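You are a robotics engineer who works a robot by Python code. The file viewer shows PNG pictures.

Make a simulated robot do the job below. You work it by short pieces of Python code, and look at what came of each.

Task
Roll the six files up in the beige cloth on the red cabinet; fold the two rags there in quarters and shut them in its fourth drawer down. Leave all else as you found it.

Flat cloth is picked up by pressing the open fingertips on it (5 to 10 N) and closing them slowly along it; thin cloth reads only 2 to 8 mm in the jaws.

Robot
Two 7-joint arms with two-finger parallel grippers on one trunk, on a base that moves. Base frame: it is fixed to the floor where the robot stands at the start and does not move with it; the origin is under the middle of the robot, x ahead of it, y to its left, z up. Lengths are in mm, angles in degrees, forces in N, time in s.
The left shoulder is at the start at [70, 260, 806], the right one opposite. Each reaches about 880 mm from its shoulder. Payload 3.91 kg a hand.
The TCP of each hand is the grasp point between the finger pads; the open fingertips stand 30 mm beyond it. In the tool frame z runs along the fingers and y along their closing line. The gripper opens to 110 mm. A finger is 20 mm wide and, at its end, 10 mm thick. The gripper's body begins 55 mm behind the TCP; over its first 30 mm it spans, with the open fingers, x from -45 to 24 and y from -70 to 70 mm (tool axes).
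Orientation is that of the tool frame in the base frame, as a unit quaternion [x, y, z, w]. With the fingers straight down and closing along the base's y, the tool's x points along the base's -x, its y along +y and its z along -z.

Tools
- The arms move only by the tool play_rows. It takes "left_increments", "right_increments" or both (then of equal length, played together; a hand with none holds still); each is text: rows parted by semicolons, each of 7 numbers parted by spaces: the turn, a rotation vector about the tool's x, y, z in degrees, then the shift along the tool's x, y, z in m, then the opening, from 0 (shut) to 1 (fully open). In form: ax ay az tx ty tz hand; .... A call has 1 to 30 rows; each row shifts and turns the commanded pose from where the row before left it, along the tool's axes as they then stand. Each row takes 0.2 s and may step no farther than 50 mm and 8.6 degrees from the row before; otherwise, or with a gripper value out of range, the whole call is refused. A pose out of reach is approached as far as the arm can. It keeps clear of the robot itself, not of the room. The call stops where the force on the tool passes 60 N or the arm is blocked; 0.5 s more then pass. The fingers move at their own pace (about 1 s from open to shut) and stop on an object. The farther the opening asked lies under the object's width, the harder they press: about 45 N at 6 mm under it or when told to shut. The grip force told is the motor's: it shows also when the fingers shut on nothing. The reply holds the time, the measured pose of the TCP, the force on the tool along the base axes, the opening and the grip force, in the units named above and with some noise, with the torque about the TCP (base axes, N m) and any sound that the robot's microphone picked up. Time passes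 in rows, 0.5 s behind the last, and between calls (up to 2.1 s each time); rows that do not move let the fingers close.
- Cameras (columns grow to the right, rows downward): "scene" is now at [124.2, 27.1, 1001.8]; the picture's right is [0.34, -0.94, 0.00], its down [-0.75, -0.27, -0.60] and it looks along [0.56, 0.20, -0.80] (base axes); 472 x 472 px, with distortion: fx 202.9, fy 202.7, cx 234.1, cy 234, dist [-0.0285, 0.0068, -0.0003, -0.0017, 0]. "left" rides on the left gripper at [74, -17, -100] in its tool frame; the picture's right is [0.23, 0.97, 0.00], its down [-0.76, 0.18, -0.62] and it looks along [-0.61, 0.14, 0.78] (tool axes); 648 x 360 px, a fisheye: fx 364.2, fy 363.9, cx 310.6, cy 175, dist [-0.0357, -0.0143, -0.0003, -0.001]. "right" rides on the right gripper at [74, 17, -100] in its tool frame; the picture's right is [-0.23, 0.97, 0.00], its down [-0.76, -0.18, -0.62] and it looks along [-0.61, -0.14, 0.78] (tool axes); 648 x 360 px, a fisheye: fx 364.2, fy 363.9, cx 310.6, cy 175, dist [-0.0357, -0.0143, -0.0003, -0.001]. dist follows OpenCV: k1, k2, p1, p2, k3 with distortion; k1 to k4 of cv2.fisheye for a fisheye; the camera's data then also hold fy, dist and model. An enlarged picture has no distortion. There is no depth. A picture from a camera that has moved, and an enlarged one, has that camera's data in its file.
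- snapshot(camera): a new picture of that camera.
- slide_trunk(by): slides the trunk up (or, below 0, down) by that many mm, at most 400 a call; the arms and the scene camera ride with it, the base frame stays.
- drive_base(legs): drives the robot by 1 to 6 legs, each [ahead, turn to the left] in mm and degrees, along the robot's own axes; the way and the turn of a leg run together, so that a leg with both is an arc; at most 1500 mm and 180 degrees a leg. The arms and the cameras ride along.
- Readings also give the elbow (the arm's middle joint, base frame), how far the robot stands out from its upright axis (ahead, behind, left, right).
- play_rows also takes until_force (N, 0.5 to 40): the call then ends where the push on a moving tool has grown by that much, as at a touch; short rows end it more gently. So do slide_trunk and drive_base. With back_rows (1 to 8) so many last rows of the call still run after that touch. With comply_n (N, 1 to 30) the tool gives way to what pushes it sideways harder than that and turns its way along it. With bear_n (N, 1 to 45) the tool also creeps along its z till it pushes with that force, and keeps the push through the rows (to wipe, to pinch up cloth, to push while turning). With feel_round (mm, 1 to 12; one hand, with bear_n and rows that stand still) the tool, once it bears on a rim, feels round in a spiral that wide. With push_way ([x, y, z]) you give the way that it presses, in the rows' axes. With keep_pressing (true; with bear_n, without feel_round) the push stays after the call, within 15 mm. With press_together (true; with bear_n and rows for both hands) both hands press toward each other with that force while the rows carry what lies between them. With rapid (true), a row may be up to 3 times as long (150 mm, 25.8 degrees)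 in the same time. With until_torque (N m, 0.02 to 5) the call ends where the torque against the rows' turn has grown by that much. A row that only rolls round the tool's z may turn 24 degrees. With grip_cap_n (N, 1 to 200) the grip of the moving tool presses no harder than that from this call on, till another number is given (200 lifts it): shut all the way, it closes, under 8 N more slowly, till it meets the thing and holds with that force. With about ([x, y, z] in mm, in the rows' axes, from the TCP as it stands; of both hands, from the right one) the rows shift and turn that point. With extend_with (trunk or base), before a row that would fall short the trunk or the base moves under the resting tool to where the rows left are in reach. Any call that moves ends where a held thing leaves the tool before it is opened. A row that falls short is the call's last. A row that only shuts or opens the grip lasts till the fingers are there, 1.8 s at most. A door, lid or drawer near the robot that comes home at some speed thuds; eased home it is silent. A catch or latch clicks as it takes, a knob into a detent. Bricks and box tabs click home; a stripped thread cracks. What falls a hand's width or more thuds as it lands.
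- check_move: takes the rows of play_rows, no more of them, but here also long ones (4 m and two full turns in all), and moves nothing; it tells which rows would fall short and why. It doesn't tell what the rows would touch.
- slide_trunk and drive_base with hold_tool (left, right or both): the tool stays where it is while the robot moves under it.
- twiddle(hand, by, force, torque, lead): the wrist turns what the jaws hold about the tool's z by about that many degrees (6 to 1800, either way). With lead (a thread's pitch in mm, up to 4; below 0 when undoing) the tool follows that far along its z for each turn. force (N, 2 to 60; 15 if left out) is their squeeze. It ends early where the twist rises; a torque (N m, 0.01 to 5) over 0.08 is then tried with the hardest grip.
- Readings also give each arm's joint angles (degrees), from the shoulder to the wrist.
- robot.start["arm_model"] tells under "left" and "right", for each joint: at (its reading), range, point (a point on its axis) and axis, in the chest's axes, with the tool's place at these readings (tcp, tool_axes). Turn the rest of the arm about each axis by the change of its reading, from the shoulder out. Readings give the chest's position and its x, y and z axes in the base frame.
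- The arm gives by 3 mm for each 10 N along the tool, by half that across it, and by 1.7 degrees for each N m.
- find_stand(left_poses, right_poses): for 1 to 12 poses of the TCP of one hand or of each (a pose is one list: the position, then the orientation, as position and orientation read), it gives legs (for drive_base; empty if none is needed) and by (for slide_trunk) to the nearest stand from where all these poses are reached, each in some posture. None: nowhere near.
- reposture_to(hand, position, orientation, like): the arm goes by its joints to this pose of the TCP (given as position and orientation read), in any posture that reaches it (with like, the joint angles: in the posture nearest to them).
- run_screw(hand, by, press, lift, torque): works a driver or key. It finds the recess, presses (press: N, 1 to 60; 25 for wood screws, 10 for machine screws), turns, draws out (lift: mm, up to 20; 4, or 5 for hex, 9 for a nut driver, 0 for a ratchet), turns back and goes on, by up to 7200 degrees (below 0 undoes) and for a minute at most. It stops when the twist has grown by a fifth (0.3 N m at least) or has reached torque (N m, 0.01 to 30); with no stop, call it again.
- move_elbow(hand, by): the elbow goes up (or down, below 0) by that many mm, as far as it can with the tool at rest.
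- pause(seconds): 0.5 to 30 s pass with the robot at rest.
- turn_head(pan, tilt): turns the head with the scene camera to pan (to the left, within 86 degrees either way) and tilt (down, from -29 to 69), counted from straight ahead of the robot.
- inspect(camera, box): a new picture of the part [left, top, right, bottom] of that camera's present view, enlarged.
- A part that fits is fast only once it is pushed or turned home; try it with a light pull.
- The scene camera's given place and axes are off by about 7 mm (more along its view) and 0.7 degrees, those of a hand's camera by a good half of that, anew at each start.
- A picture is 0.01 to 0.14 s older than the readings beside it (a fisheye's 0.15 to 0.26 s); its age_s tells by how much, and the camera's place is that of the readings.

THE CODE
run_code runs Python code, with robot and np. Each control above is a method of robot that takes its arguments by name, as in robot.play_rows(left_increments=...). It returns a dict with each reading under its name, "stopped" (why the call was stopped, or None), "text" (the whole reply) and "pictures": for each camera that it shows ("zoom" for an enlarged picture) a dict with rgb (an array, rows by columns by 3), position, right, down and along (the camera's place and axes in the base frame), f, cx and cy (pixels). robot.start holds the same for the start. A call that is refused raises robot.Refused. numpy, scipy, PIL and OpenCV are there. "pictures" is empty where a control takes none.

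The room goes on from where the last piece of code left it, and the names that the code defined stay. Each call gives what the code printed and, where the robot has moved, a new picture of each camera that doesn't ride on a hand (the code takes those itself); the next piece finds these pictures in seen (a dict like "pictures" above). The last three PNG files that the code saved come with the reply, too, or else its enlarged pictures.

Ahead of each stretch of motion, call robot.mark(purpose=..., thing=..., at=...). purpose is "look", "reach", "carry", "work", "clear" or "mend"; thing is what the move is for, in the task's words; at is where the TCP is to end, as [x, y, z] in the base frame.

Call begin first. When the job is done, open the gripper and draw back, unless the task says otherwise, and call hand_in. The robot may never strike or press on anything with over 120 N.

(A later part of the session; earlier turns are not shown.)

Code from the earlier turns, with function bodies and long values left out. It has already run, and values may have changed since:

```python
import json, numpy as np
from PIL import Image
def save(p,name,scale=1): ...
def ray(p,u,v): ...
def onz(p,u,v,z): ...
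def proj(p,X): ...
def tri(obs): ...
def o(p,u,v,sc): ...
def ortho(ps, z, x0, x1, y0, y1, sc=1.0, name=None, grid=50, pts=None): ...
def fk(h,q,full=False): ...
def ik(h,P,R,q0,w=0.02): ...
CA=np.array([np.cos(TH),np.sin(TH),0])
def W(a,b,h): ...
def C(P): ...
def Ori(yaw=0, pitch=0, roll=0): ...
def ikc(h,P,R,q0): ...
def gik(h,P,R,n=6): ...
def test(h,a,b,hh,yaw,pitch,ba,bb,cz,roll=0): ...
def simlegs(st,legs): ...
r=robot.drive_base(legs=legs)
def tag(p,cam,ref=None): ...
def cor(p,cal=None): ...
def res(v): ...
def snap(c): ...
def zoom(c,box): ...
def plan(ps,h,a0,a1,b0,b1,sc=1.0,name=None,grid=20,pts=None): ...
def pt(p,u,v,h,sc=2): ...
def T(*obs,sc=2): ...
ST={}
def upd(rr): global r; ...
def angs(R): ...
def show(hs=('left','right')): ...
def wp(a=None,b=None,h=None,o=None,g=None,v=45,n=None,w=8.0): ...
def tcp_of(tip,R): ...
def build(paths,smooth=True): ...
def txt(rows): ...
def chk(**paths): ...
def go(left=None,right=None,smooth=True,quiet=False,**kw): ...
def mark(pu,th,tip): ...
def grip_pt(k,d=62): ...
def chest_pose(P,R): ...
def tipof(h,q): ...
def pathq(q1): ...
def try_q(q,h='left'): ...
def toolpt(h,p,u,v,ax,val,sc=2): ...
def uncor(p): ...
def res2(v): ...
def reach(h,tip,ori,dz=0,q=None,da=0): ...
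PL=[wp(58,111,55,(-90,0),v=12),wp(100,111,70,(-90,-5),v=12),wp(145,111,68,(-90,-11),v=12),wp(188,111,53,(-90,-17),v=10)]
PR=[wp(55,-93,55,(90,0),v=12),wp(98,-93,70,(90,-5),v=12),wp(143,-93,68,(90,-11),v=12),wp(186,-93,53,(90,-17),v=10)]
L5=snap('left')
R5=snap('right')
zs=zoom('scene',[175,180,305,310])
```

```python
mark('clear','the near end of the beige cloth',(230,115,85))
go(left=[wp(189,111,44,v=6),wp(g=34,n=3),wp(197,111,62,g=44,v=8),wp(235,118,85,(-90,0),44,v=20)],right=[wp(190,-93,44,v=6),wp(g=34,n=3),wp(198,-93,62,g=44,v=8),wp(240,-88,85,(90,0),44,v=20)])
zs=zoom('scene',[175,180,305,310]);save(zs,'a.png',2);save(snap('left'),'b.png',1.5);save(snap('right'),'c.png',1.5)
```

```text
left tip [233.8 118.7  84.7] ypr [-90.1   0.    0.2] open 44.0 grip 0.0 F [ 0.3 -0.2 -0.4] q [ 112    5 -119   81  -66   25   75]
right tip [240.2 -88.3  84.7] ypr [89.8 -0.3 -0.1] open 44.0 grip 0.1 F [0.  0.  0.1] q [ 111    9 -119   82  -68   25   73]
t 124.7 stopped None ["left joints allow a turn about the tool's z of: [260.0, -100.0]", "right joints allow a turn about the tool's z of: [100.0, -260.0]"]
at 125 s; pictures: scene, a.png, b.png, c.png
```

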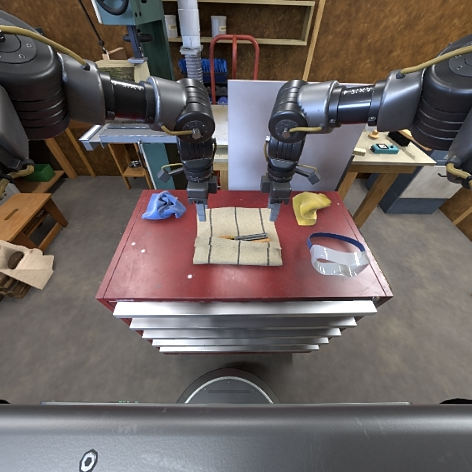

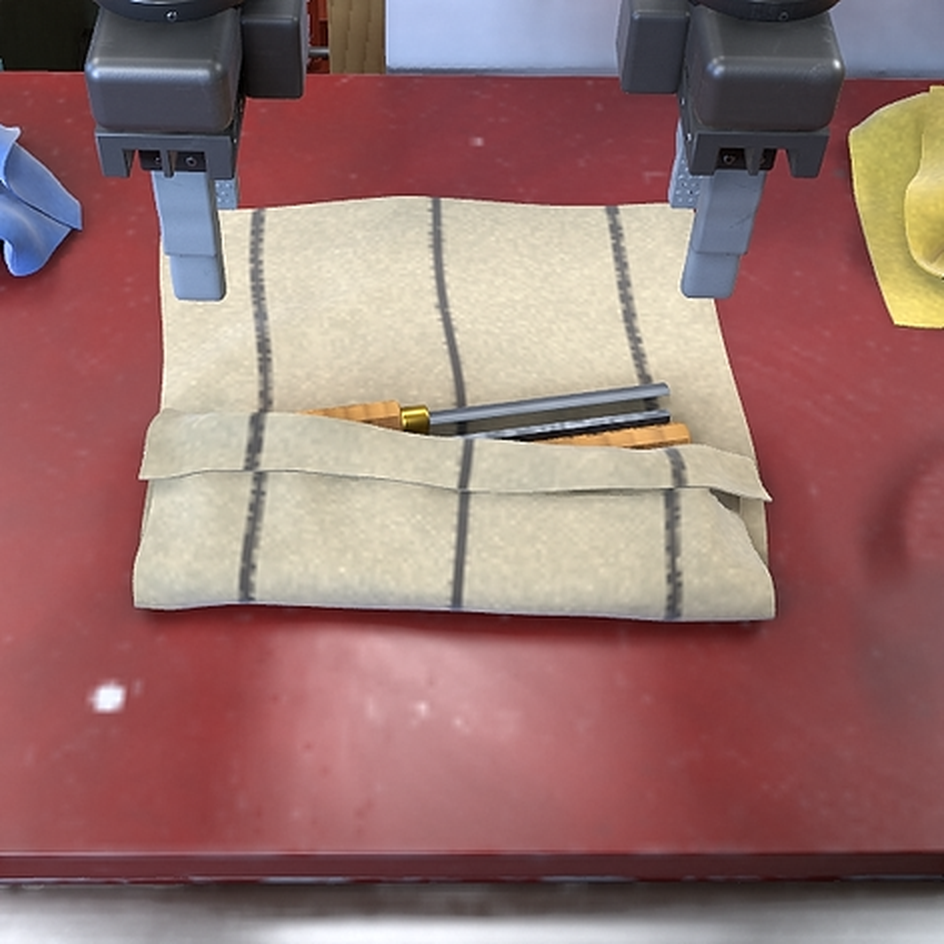

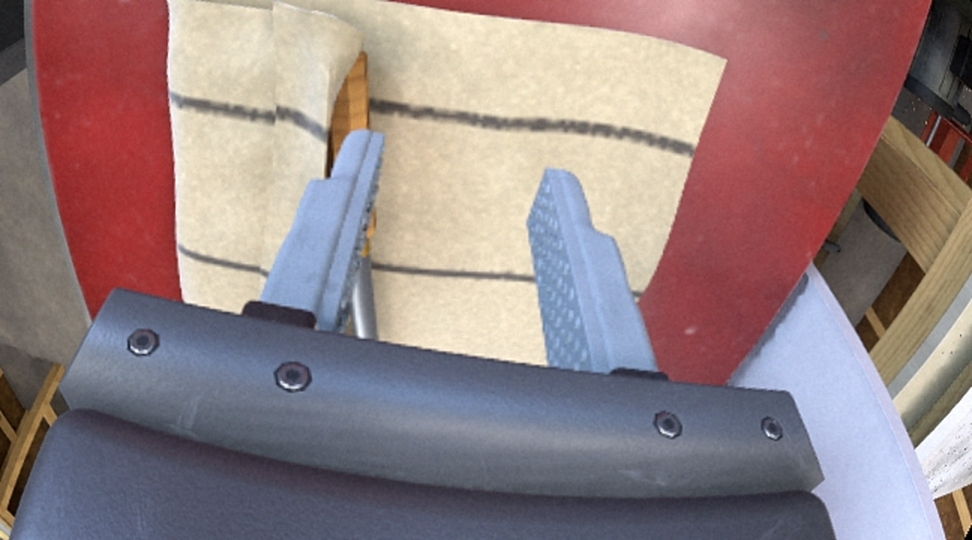

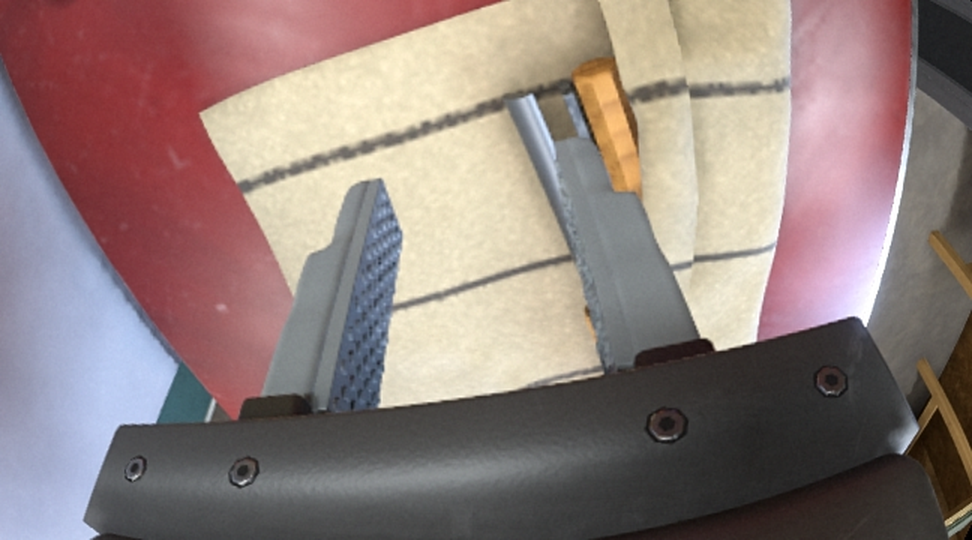

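```python
zl=zoom('left',[80,0,300,220]);zr=zoom('right',[320,0,560,240]);save(zl,'a.png',1.5);save(zr,'b.png',1.5)
zs=zoom('scene',[188,205,288,305]);save(zs,'c.png',2)
```

```text
at 125 s; pictures: a.png, b.png, c.png
```

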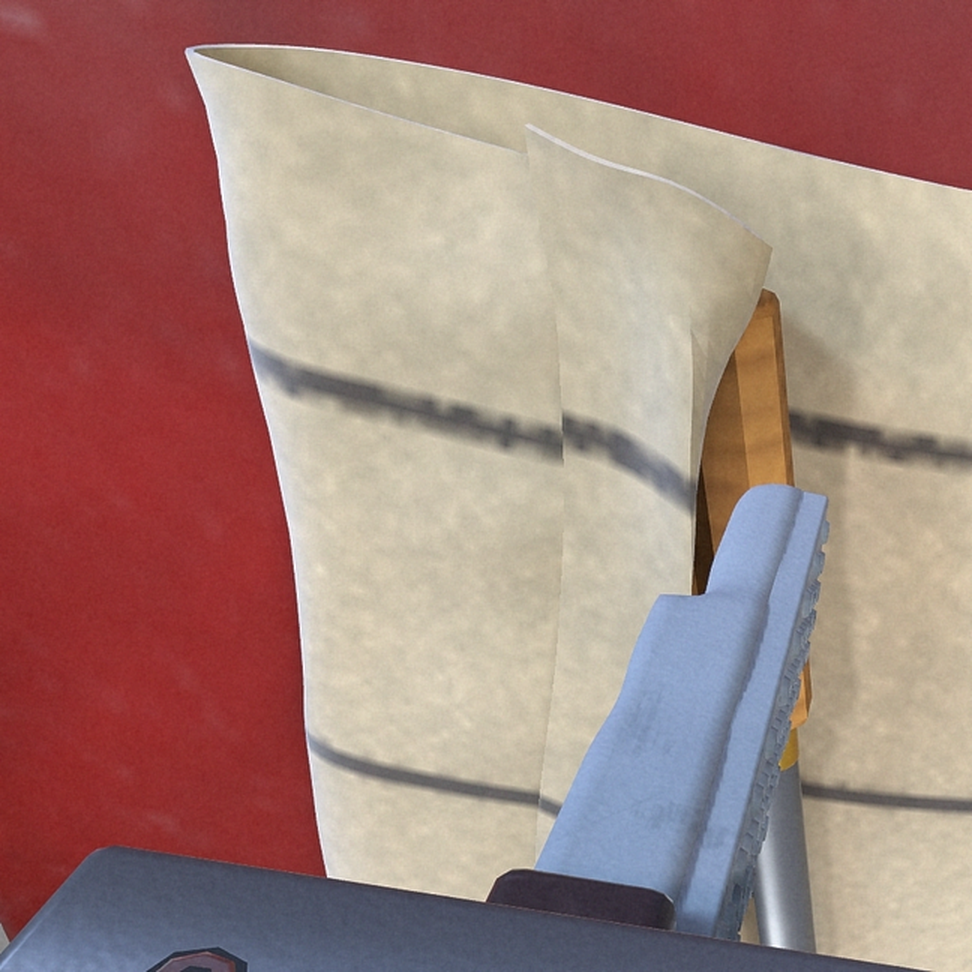

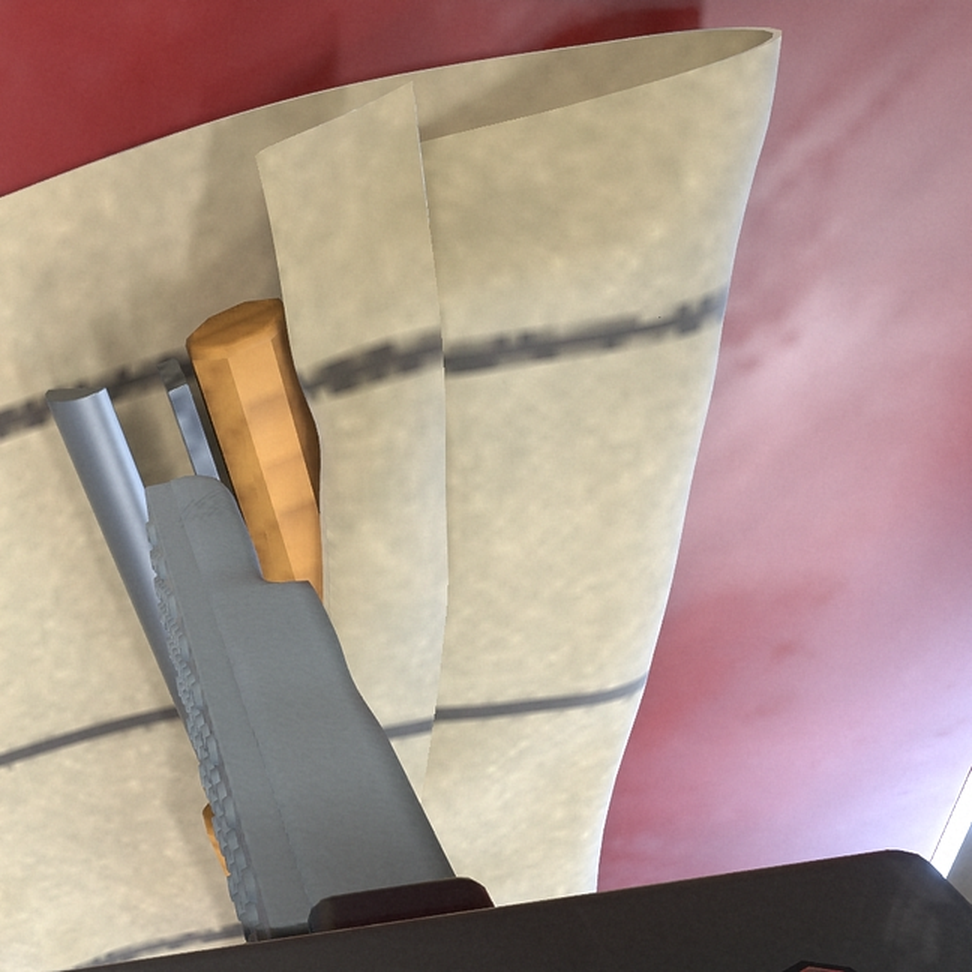

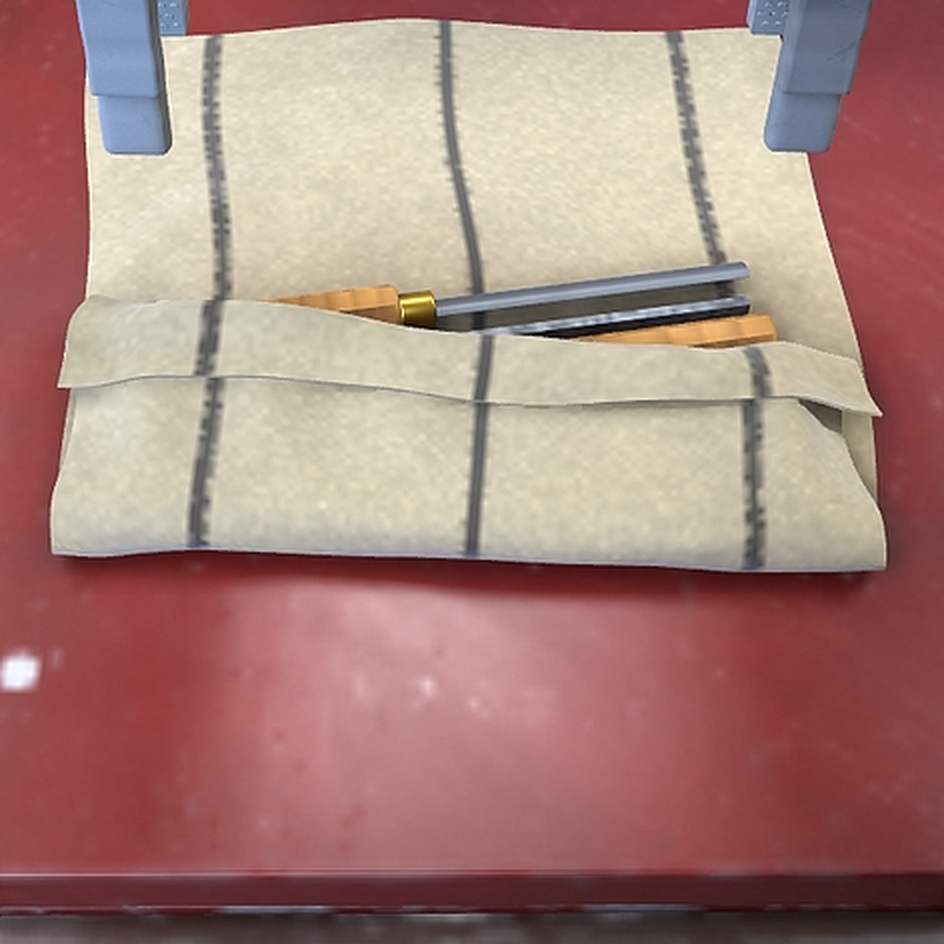

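```python
def T2(*obs):
    X,e=tri([o(*ob) for ob in obs]);return C(X).round(1).tolist(),e
print('L corner',T2((zs,58,386,2),(zl,528,126,1.5)))
print('L stripe edge',T2((zs,206,376,2),(zl,563,425,1.5)))
print('L stripe crease',T2((zs,214,299,2),(zl,692,495,1.5)))
print('L crease corner',T2((zs,92,294,2),(zl,771,248,1.5)))
print('M edge',T2((zs,481,403,2),(zl,540,806,1.5),(zr,435,726,1.5)))
print('R stripe edge',T2((zs,763,398,2),(zr,441,343,1.5)))
print('R stripe crease',T2((zs,752,348,2),(zr,305,390,1.5)))
print('R corner',T2((zs,882,415,2),(zr,412,82,1.5)))
print('D tip',T2((zs,748,270,2),(zr,77,392,1.5)))
print('C butt top',T2((zs,774,322,2),(zr,240,335,1.5)))
print('wall L',T2((zs,52,545,2),(zl,188,50,1.5)),'wall R',T2((zs,886,555,2),(zr,780,35,1.5)))
plan([zs],1.3,60,380,-150,180,2.5,'c.png',grid=20);
```

```text
L corner ([158.0, 146.7, 20.2], [0.3, 0.3])
L stripe edge ([163.0, 100.1, 19.9], [0.9, 0.9])
L stripe crease ([187.1, 98.3, 30.5], [0.1, 0.1])
L crease corner ([194.9, 139.4, 23.0], [0.6, 0.6])
M edge ([155.8, 11.0, 19.8], [0.9, 1.4, 1.3])
R stripe edge ([157.6, -80.2, 22.1], [0.0, 0.0])
R stripe crease ([180.4, -77.9, 20.4], [1.4, 1.4])
R corner ([159.9, -120.6, 11.4], [0.3, 0.3])
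D tip ([221.7, -82.7, 10.9], [0.4, 0.4])
C butt top ([191.9, -88.3, 18.4], [0.5, 0.5])
wall L ([104.8, 142.8, 9.6], [0.6, 0.6]) wall R ([104.8, -113.9, 13.9], [0.1, 0.1])
at 125 s; pictures: c.png
```

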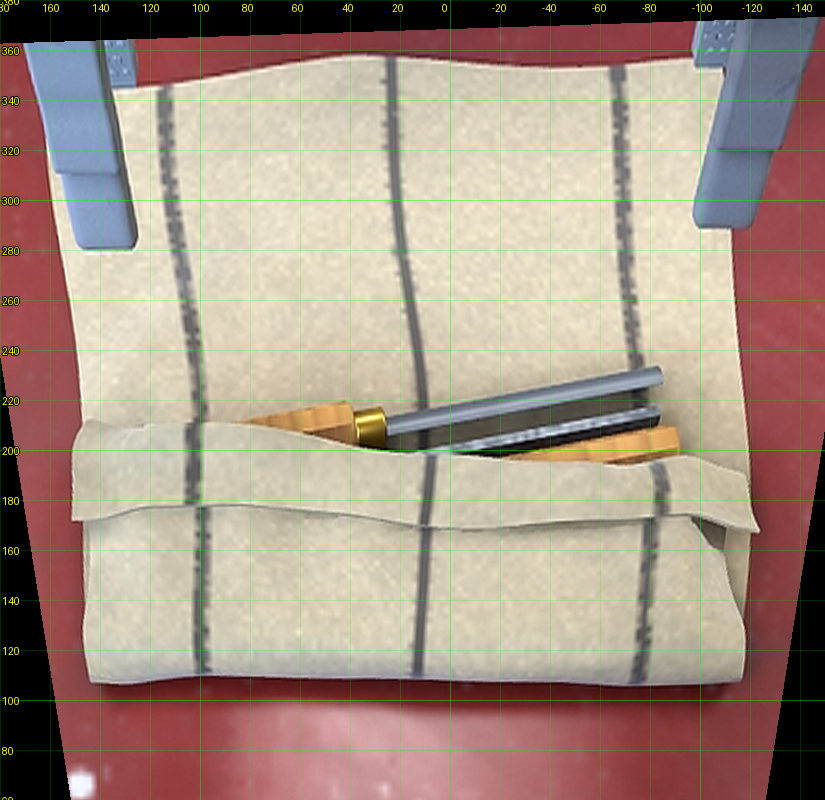

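```python
def fp(side,a,h,pitch,g):
    # hand-centre (a,h) that puts the inner tip edge of the far (+1) or near (-1) finger at (a,h)
    t=np.radians(pitch);return a-side*g/2*np.cos(t),h-side*g/2*np.sin(t)
bL,bR=90,-55
mark('reach','the files in the beige cloth',(155,bL,3))
aR,hR=fp(1,231,4,-12,110)
PL=[wp(158,bL,45,(-90,0),110,v=25),wp(157,bL,16,g=110,v=12),wp(156,bL,14,n=2),wp(155,bL,3.5,v=5)]
PR=[wp(aR,bR,hR+32,(90,-12),110,v=25),wp(aR,bR,hR,g=110,v=12),wp(aR-20,bR,hR,v=7),wp(155,bR,3.5,(90,0),v=5,w=4)]
chk(left=PL,right=PR)
go(left=PL[:2],right=PR[:2])
save(zoom('scene',[175,190,305,320]),'a.png',2);save(snap('left'),'b.png',1.5);save(snap('right'),'c.png',1.5)
```

```text
{'left': 13, 'right': 13}
every row is in reach
left tip [158.   89.6  15.9] ypr [-90.1   0.2  -0.2] open 109.8 grip 0.0 F [ 0.2 -0.2 -0.1] q [ 105    5 -116   97  -64   12   91]
right tip [176.9 -55.2  15.1] ypr [ 90.2 -11.9  -0.2] open 109.8 grip 0.1 F [-0.1  0.1  0.4] q [ 103    6 -118   82  -68   28   76]
t 126.5 stopped None ["left joints allow a turn about the tool's z of: [270.0, -80.0]", "right joints allow a turn about the tool's z of: [100.0, -260.0]"]
at 127 s; pictures: scene, a.png, b.png, c.png
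```

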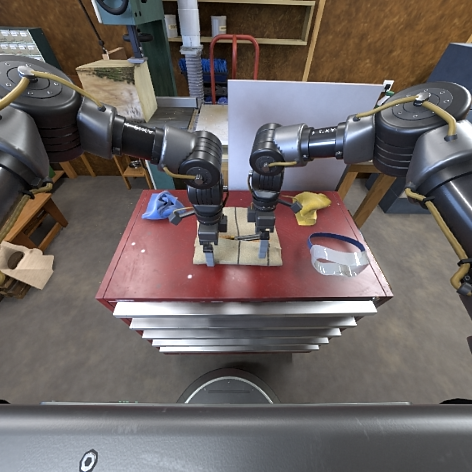

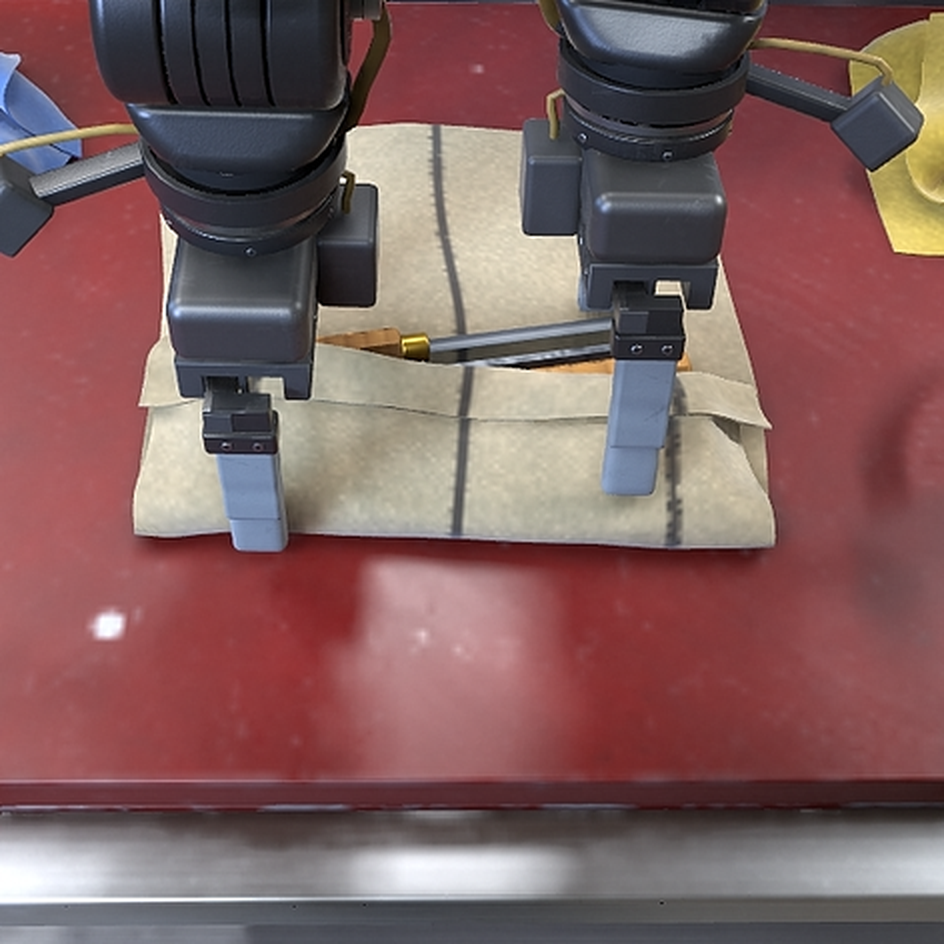

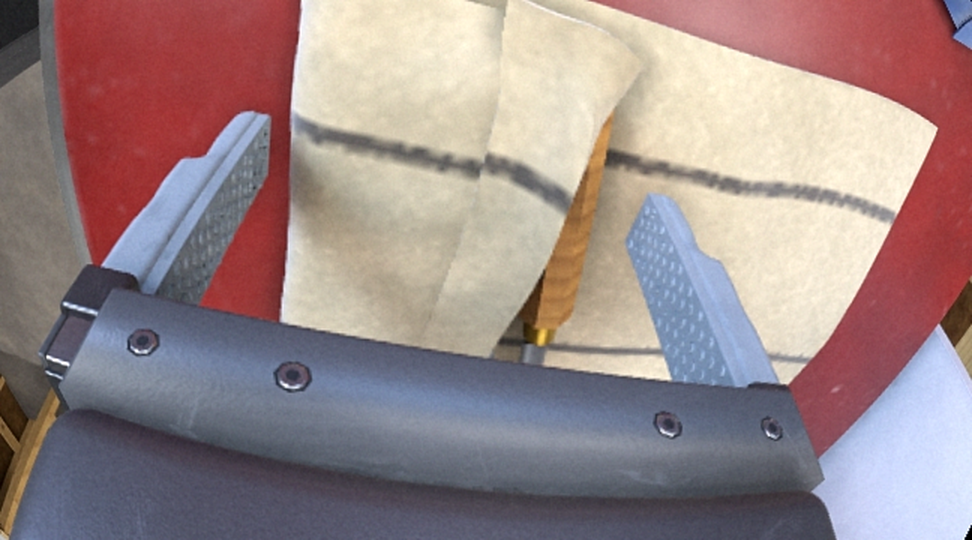

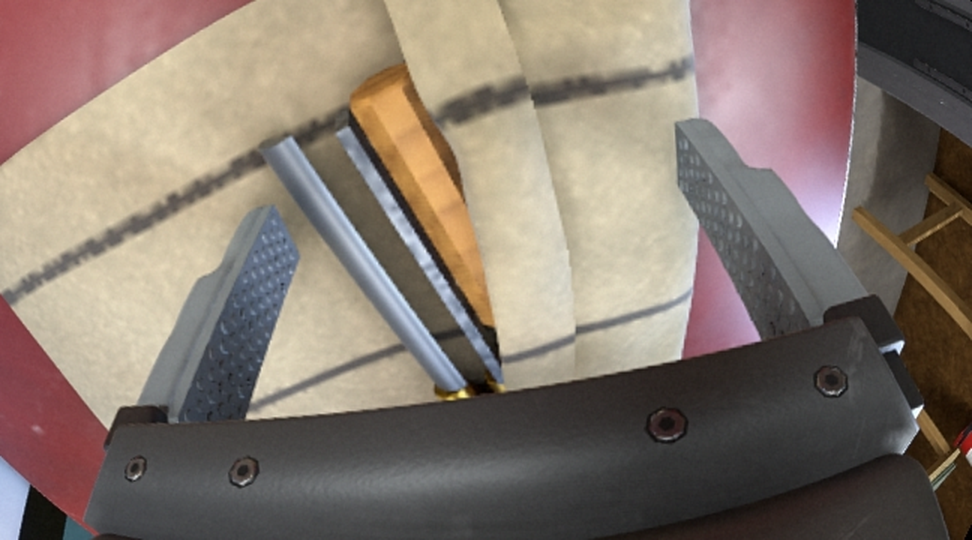

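```python
mark('work','gather the files in the beige cloth',(147,bL,3.5))
go(left=PL[2:],right=PR[2:],quiet=True)
go(left=[wp(147,bL,3.5,g=72,n=8),wp(n=2)],right=[wp(147,bR,3.5,g=72,n=8),wp(n=2)],grip_cap_n=20)
def look3(box=[175,190,305,320]):
    global zs,cl,cr
    zs=zoom('scene',box);cl=snap('left');cr=snap('right');save(zs,'a.png',2)
    Image.fromarray(np.vstack([cl['rgb'],cr['rgb']])).resize((972,1080),Image.LANCZOS).save('b.png')
look3()
```

```text
left tip [147.2  90.1   2.9] ypr [-89.9   0.2  -0.3] open 71.6 grip 0.4 F [ 0.4 -0.1  0.1] q [ 104    5 -118  100  -62   10   93]
right tip [147.7 -56.1   3. ] ypr [90.1  0.   0.2] open 71.0 grip 0.5 F [ 0.2 -0.   0.1] q [ 103   10 -115  102  -65    8   91]
t 130.5 stopped stopped in row 10 (left hand): the held thing left the tool; the commanded pose is now the measured one ["left joints allow a turn about the tool's z of: [270.0, -80.0]", "right joints allow a turn about the tool's z of: [80.0, -270.0]", 'heard: thud, thud', 'stopped in row 10 (left hand): the held thing left the tool; the commanded pose is now the measured one']
at 131 s; pictures: scene, a.png, b.png
```

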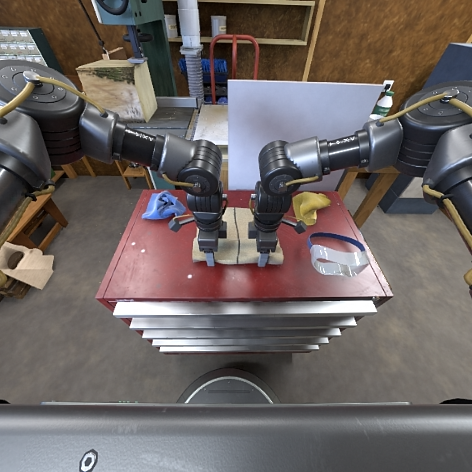

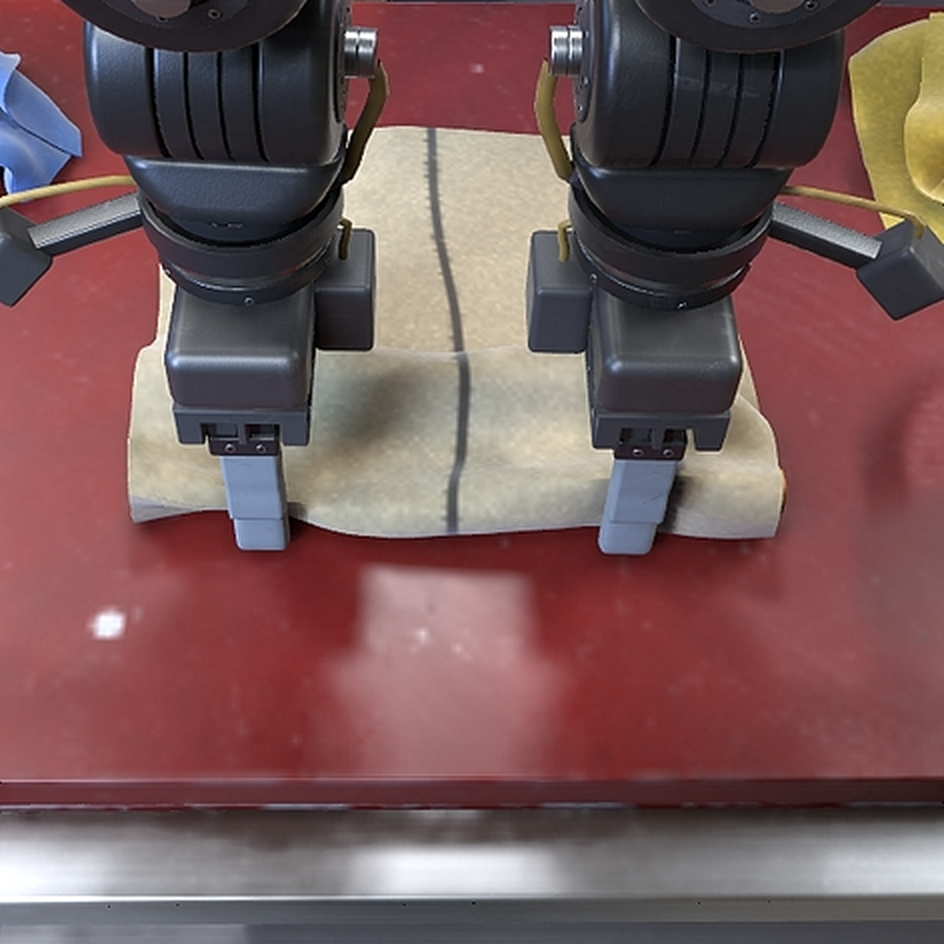

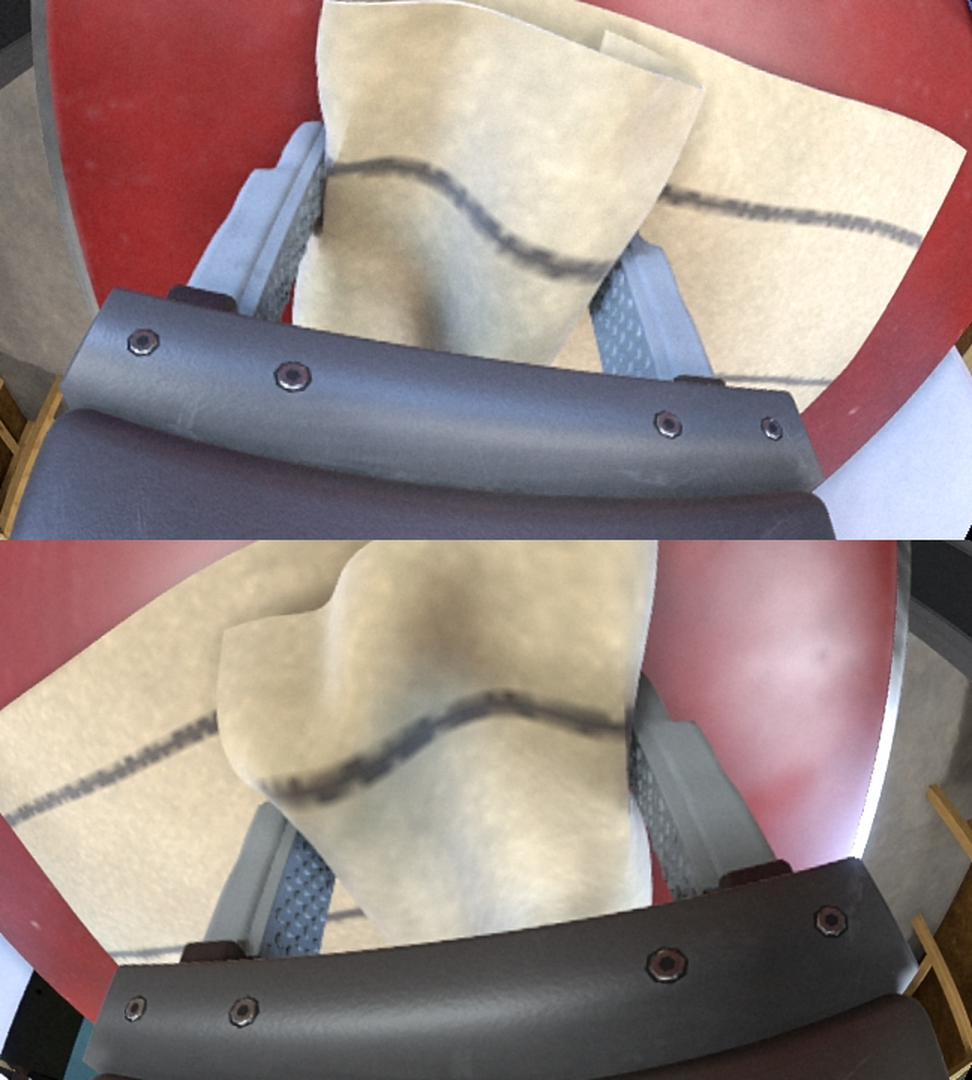

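```python
save(zoom('scene',[90,170,400,420]),'a.png',2);save(zoom('scene',[250,225,300,275]),'b.png',2);save(zoom('scene',[180,225,230,275]),'c.png',2)
```

```text
at 131 s; pictures: a.png, b.png, c.png
```

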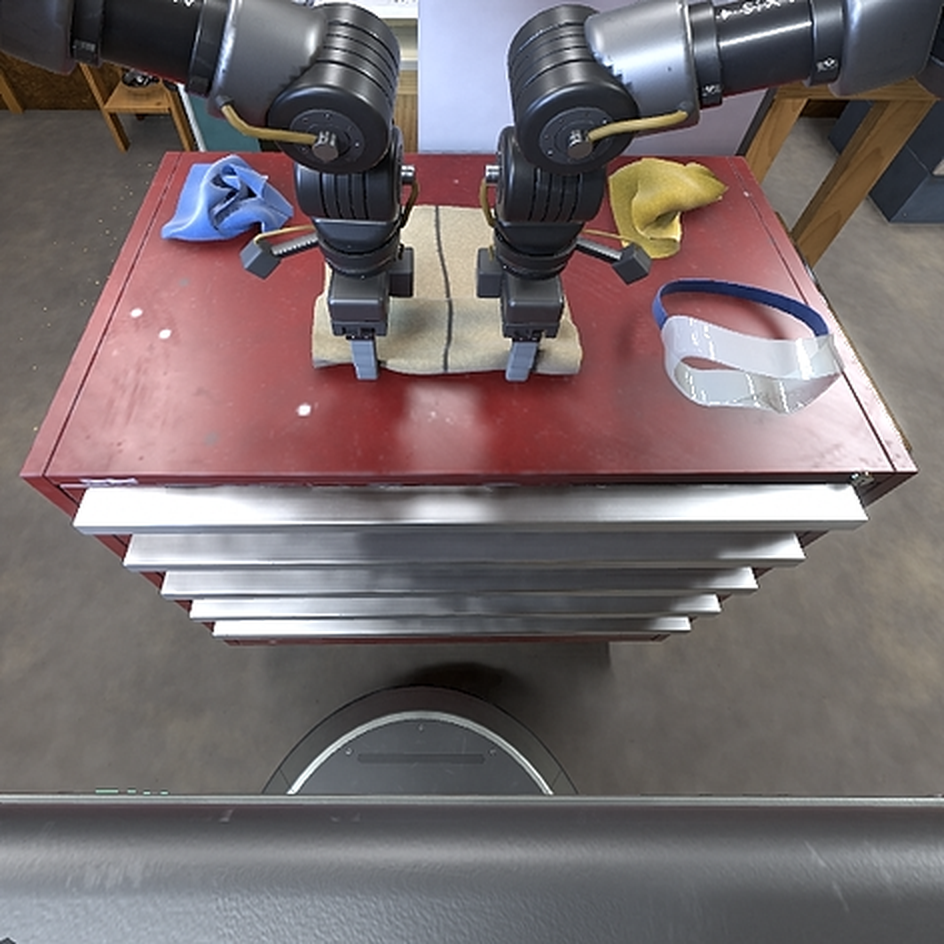

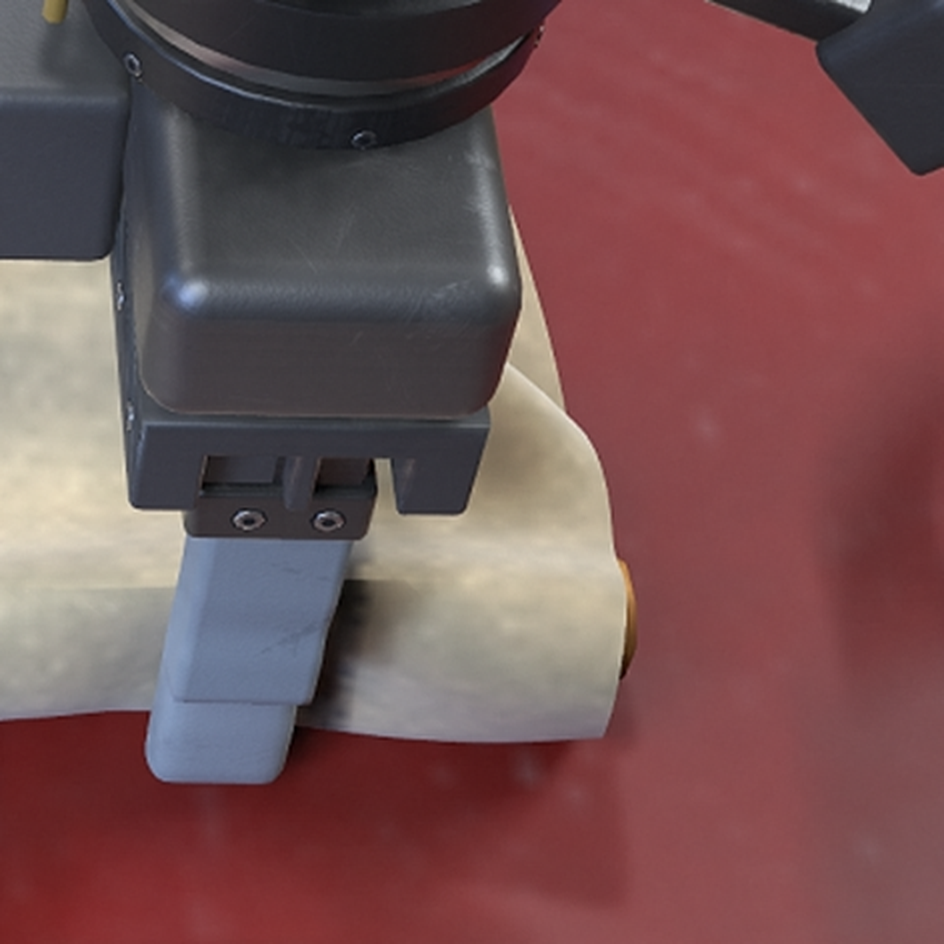

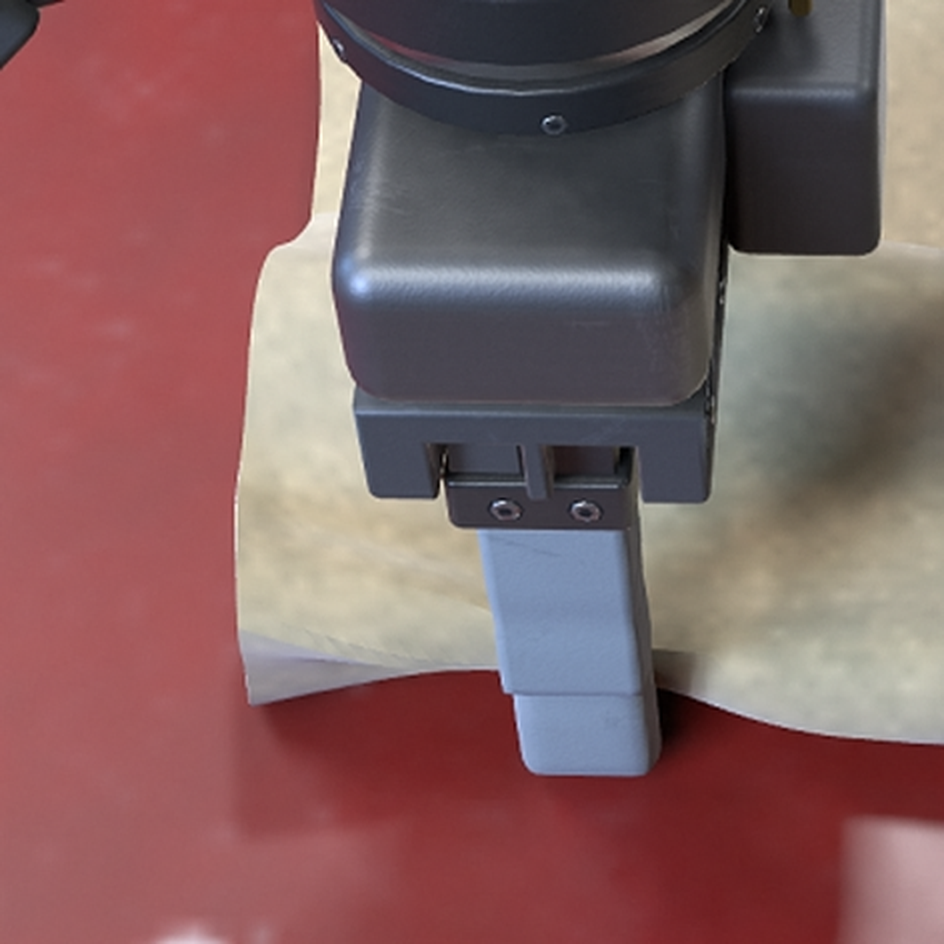

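```python
zl=zoom('left',[190,0,500,310]);zr=zoom('right',[130,0,450,320]);save(zl,'a.png',1.5);save(zr,'b.png',1.5)
zs=zoom('scene',[188,205,288,305]);save(zs,'c.png',2)
```

```text
at 131 s; pictures: a.png, b.png, c.png
```

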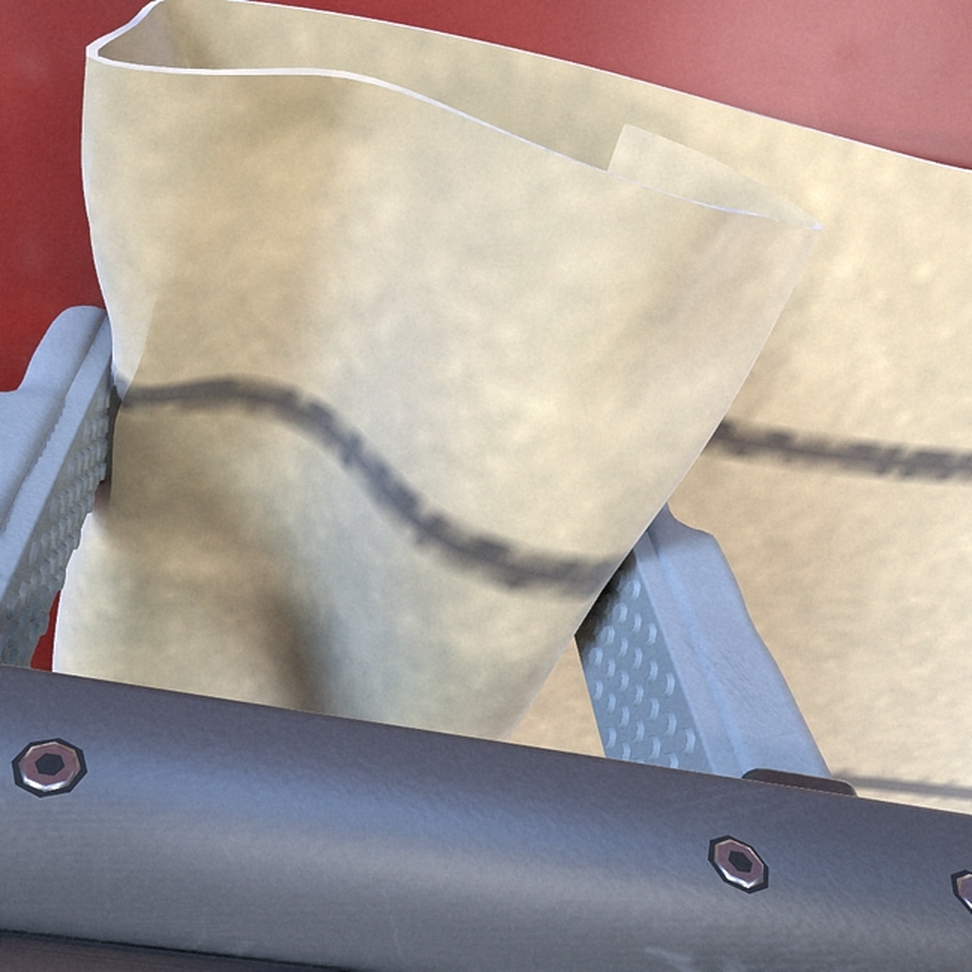

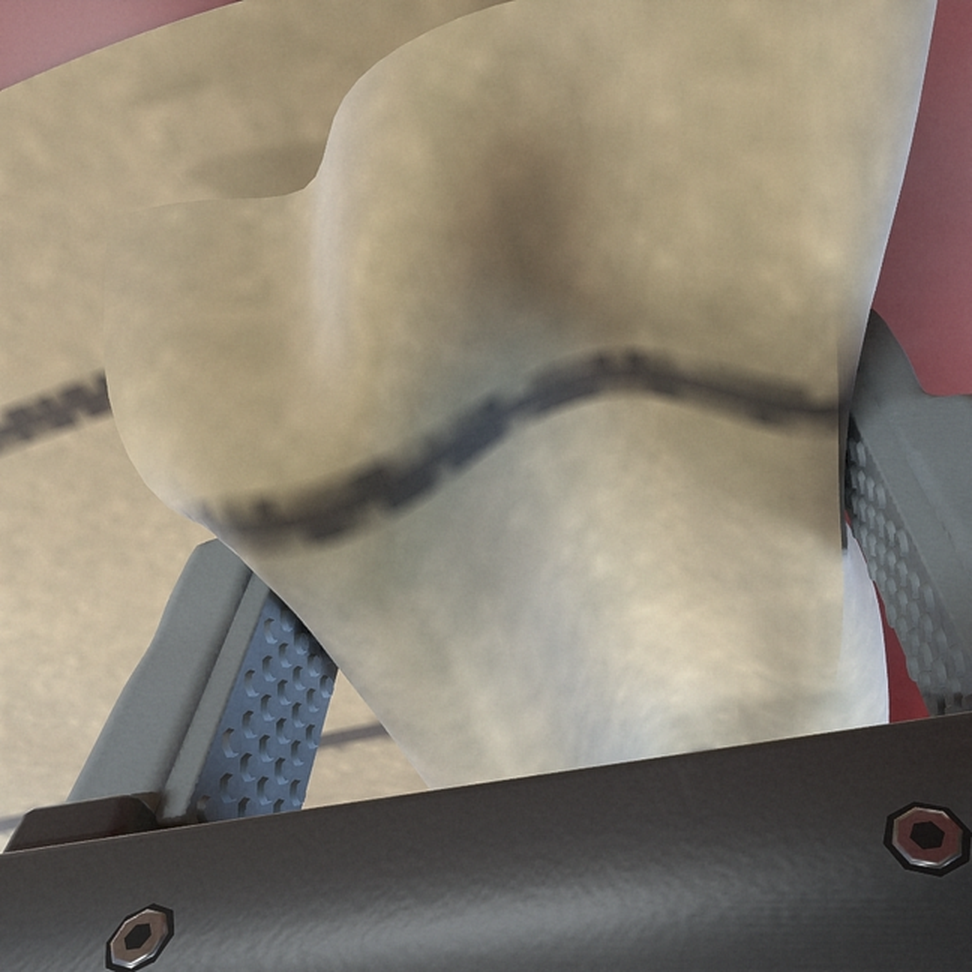

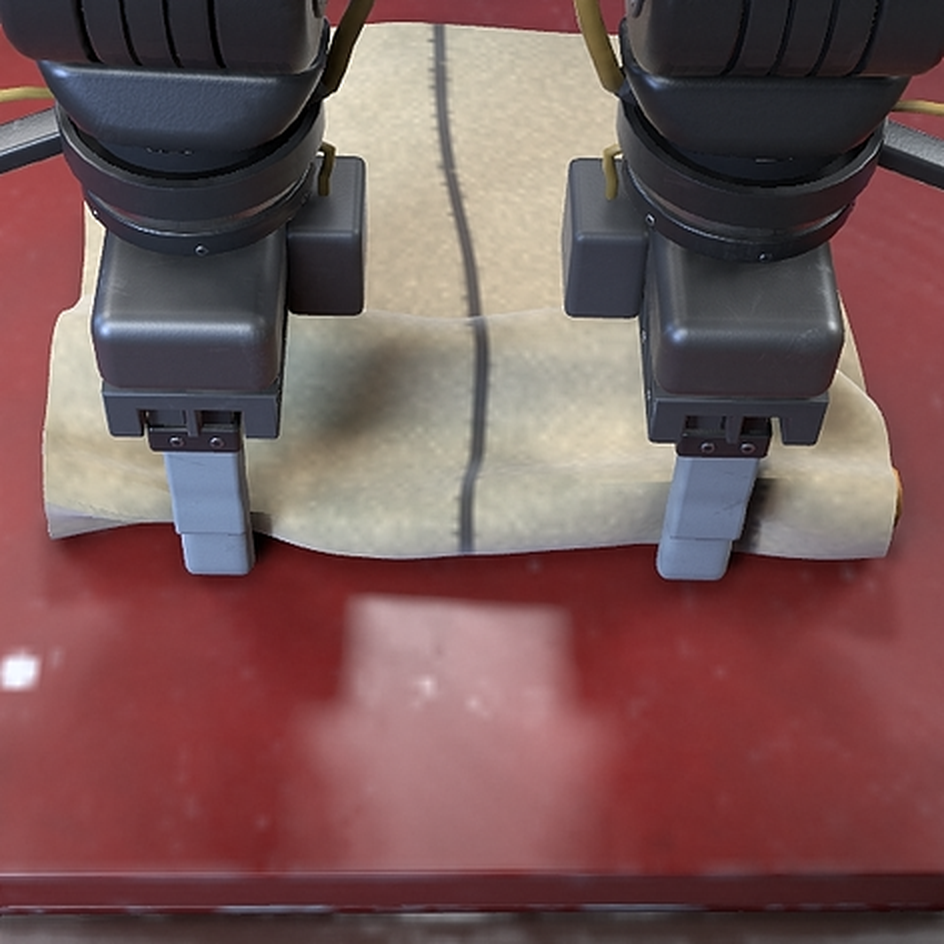

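```python
ST['left']['g']=r['left_opening'];ST['right']['g']=r['right_opening']
go(left=[wp(139,bL,3.5,g=54,n=6),wp(n=2)],right=[wp(139,bR,3.5,g=54,n=6),wp(n=2)],grip_cap_n=8)
look3()
```

```text
left tip [139.7  90.2   3.2] ypr [-89.7   0.4  -0.3] open 60.0 grip 8.7 F [2.6 0.  0.7] q [ 104    5 -117  102  -62    9   95]
right tip [139.3 -55.3   3.6] ypr [90.4  0.   0.2] open 61.4 grip 6.3 F [-0.8 -0.2  1.2] q [ 103   10 -115  104  -65    7   93]
t 132.4 stopped None ["left joints allow a turn about the tool's z of: [270.0, -80.0]", "right joints allow a turn about the tool's z of: [80.0, -270.0]"]
at 132 s; pictures: scene, a.png, b.png
```

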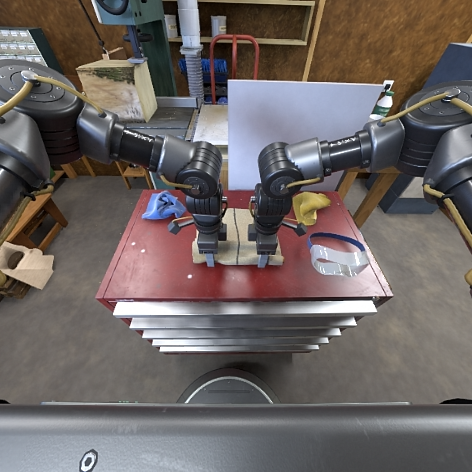

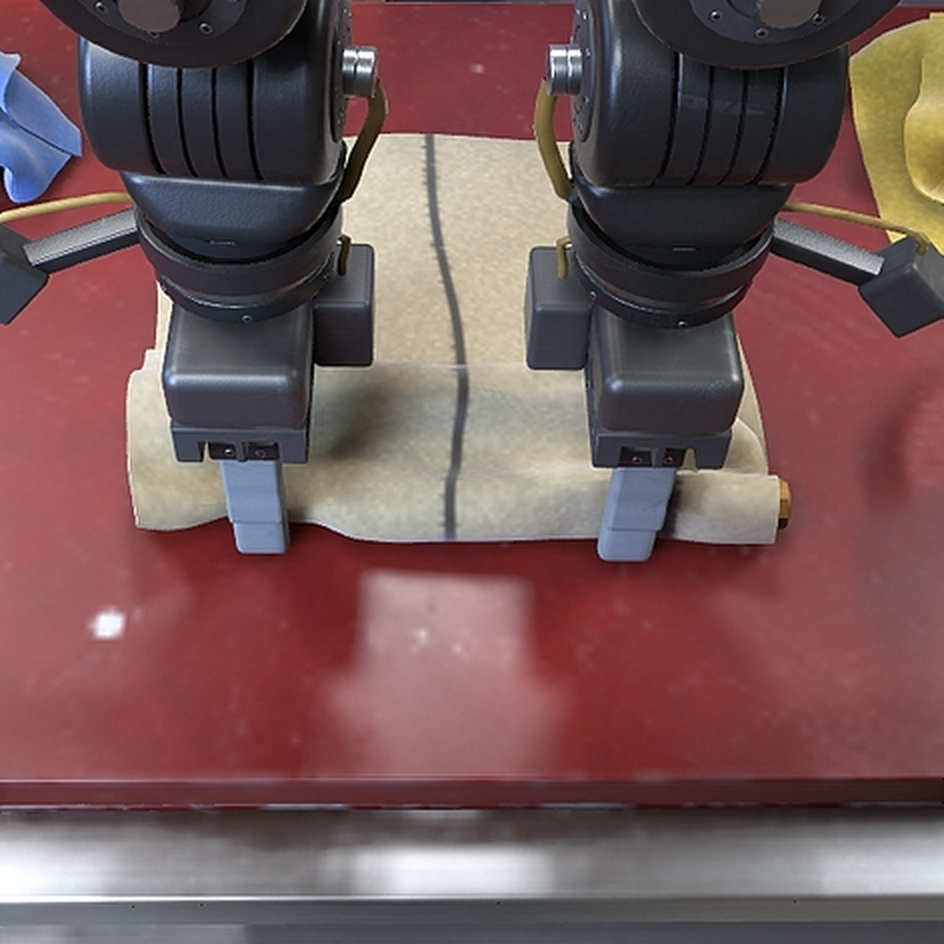

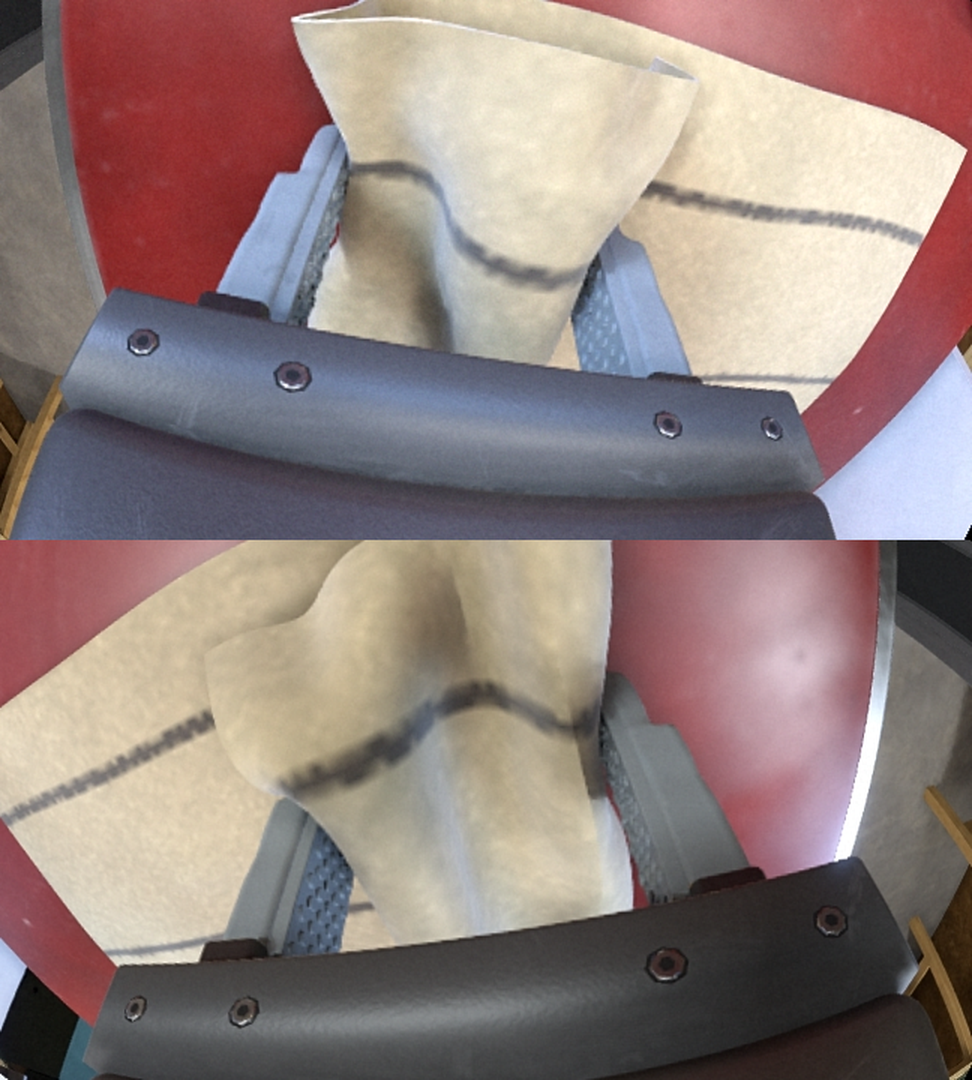

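```python
mark('mend','the file that slid out of the beige cloth',(125,-150,25))
ST['right']['g']=61
go(right=[wp(141,bR,3.5,g=78,n=4),wp(141,bR,50,v=14),wp(132,-110,62,g=50,v=25),wp(126,-150,52,g=10,v=20),wp(125,-152,25,g=3,v=12)])
cr=snap('right');save(cr,'b.png',2);zs=zoom('scene',[188,205,318,335]);save(zs,'a.png',2);print(r['left_opening'],r['left_finger_force'])
```

```text
right tip [140.9 -54.3   9. ] ypr [90.3  0.   0.2] open 78.4 grip 0.1 F [-0.  -0.1 -0.1] q [ 104   10 -114  104  -66    8   92]
t 133.7 stopped stopped in row 5 (left hand): the held thing left the tool; the commanded pose is now the measured one ["right joints allow a turn about the tool's z of: [80.0, -270.0]", 'stopped in row 5 (left hand): the held thing left the tool; the commanded pose is now the measured one']
53.6 1.2
at 134 s; pictures: scene, b.png, a.png
```

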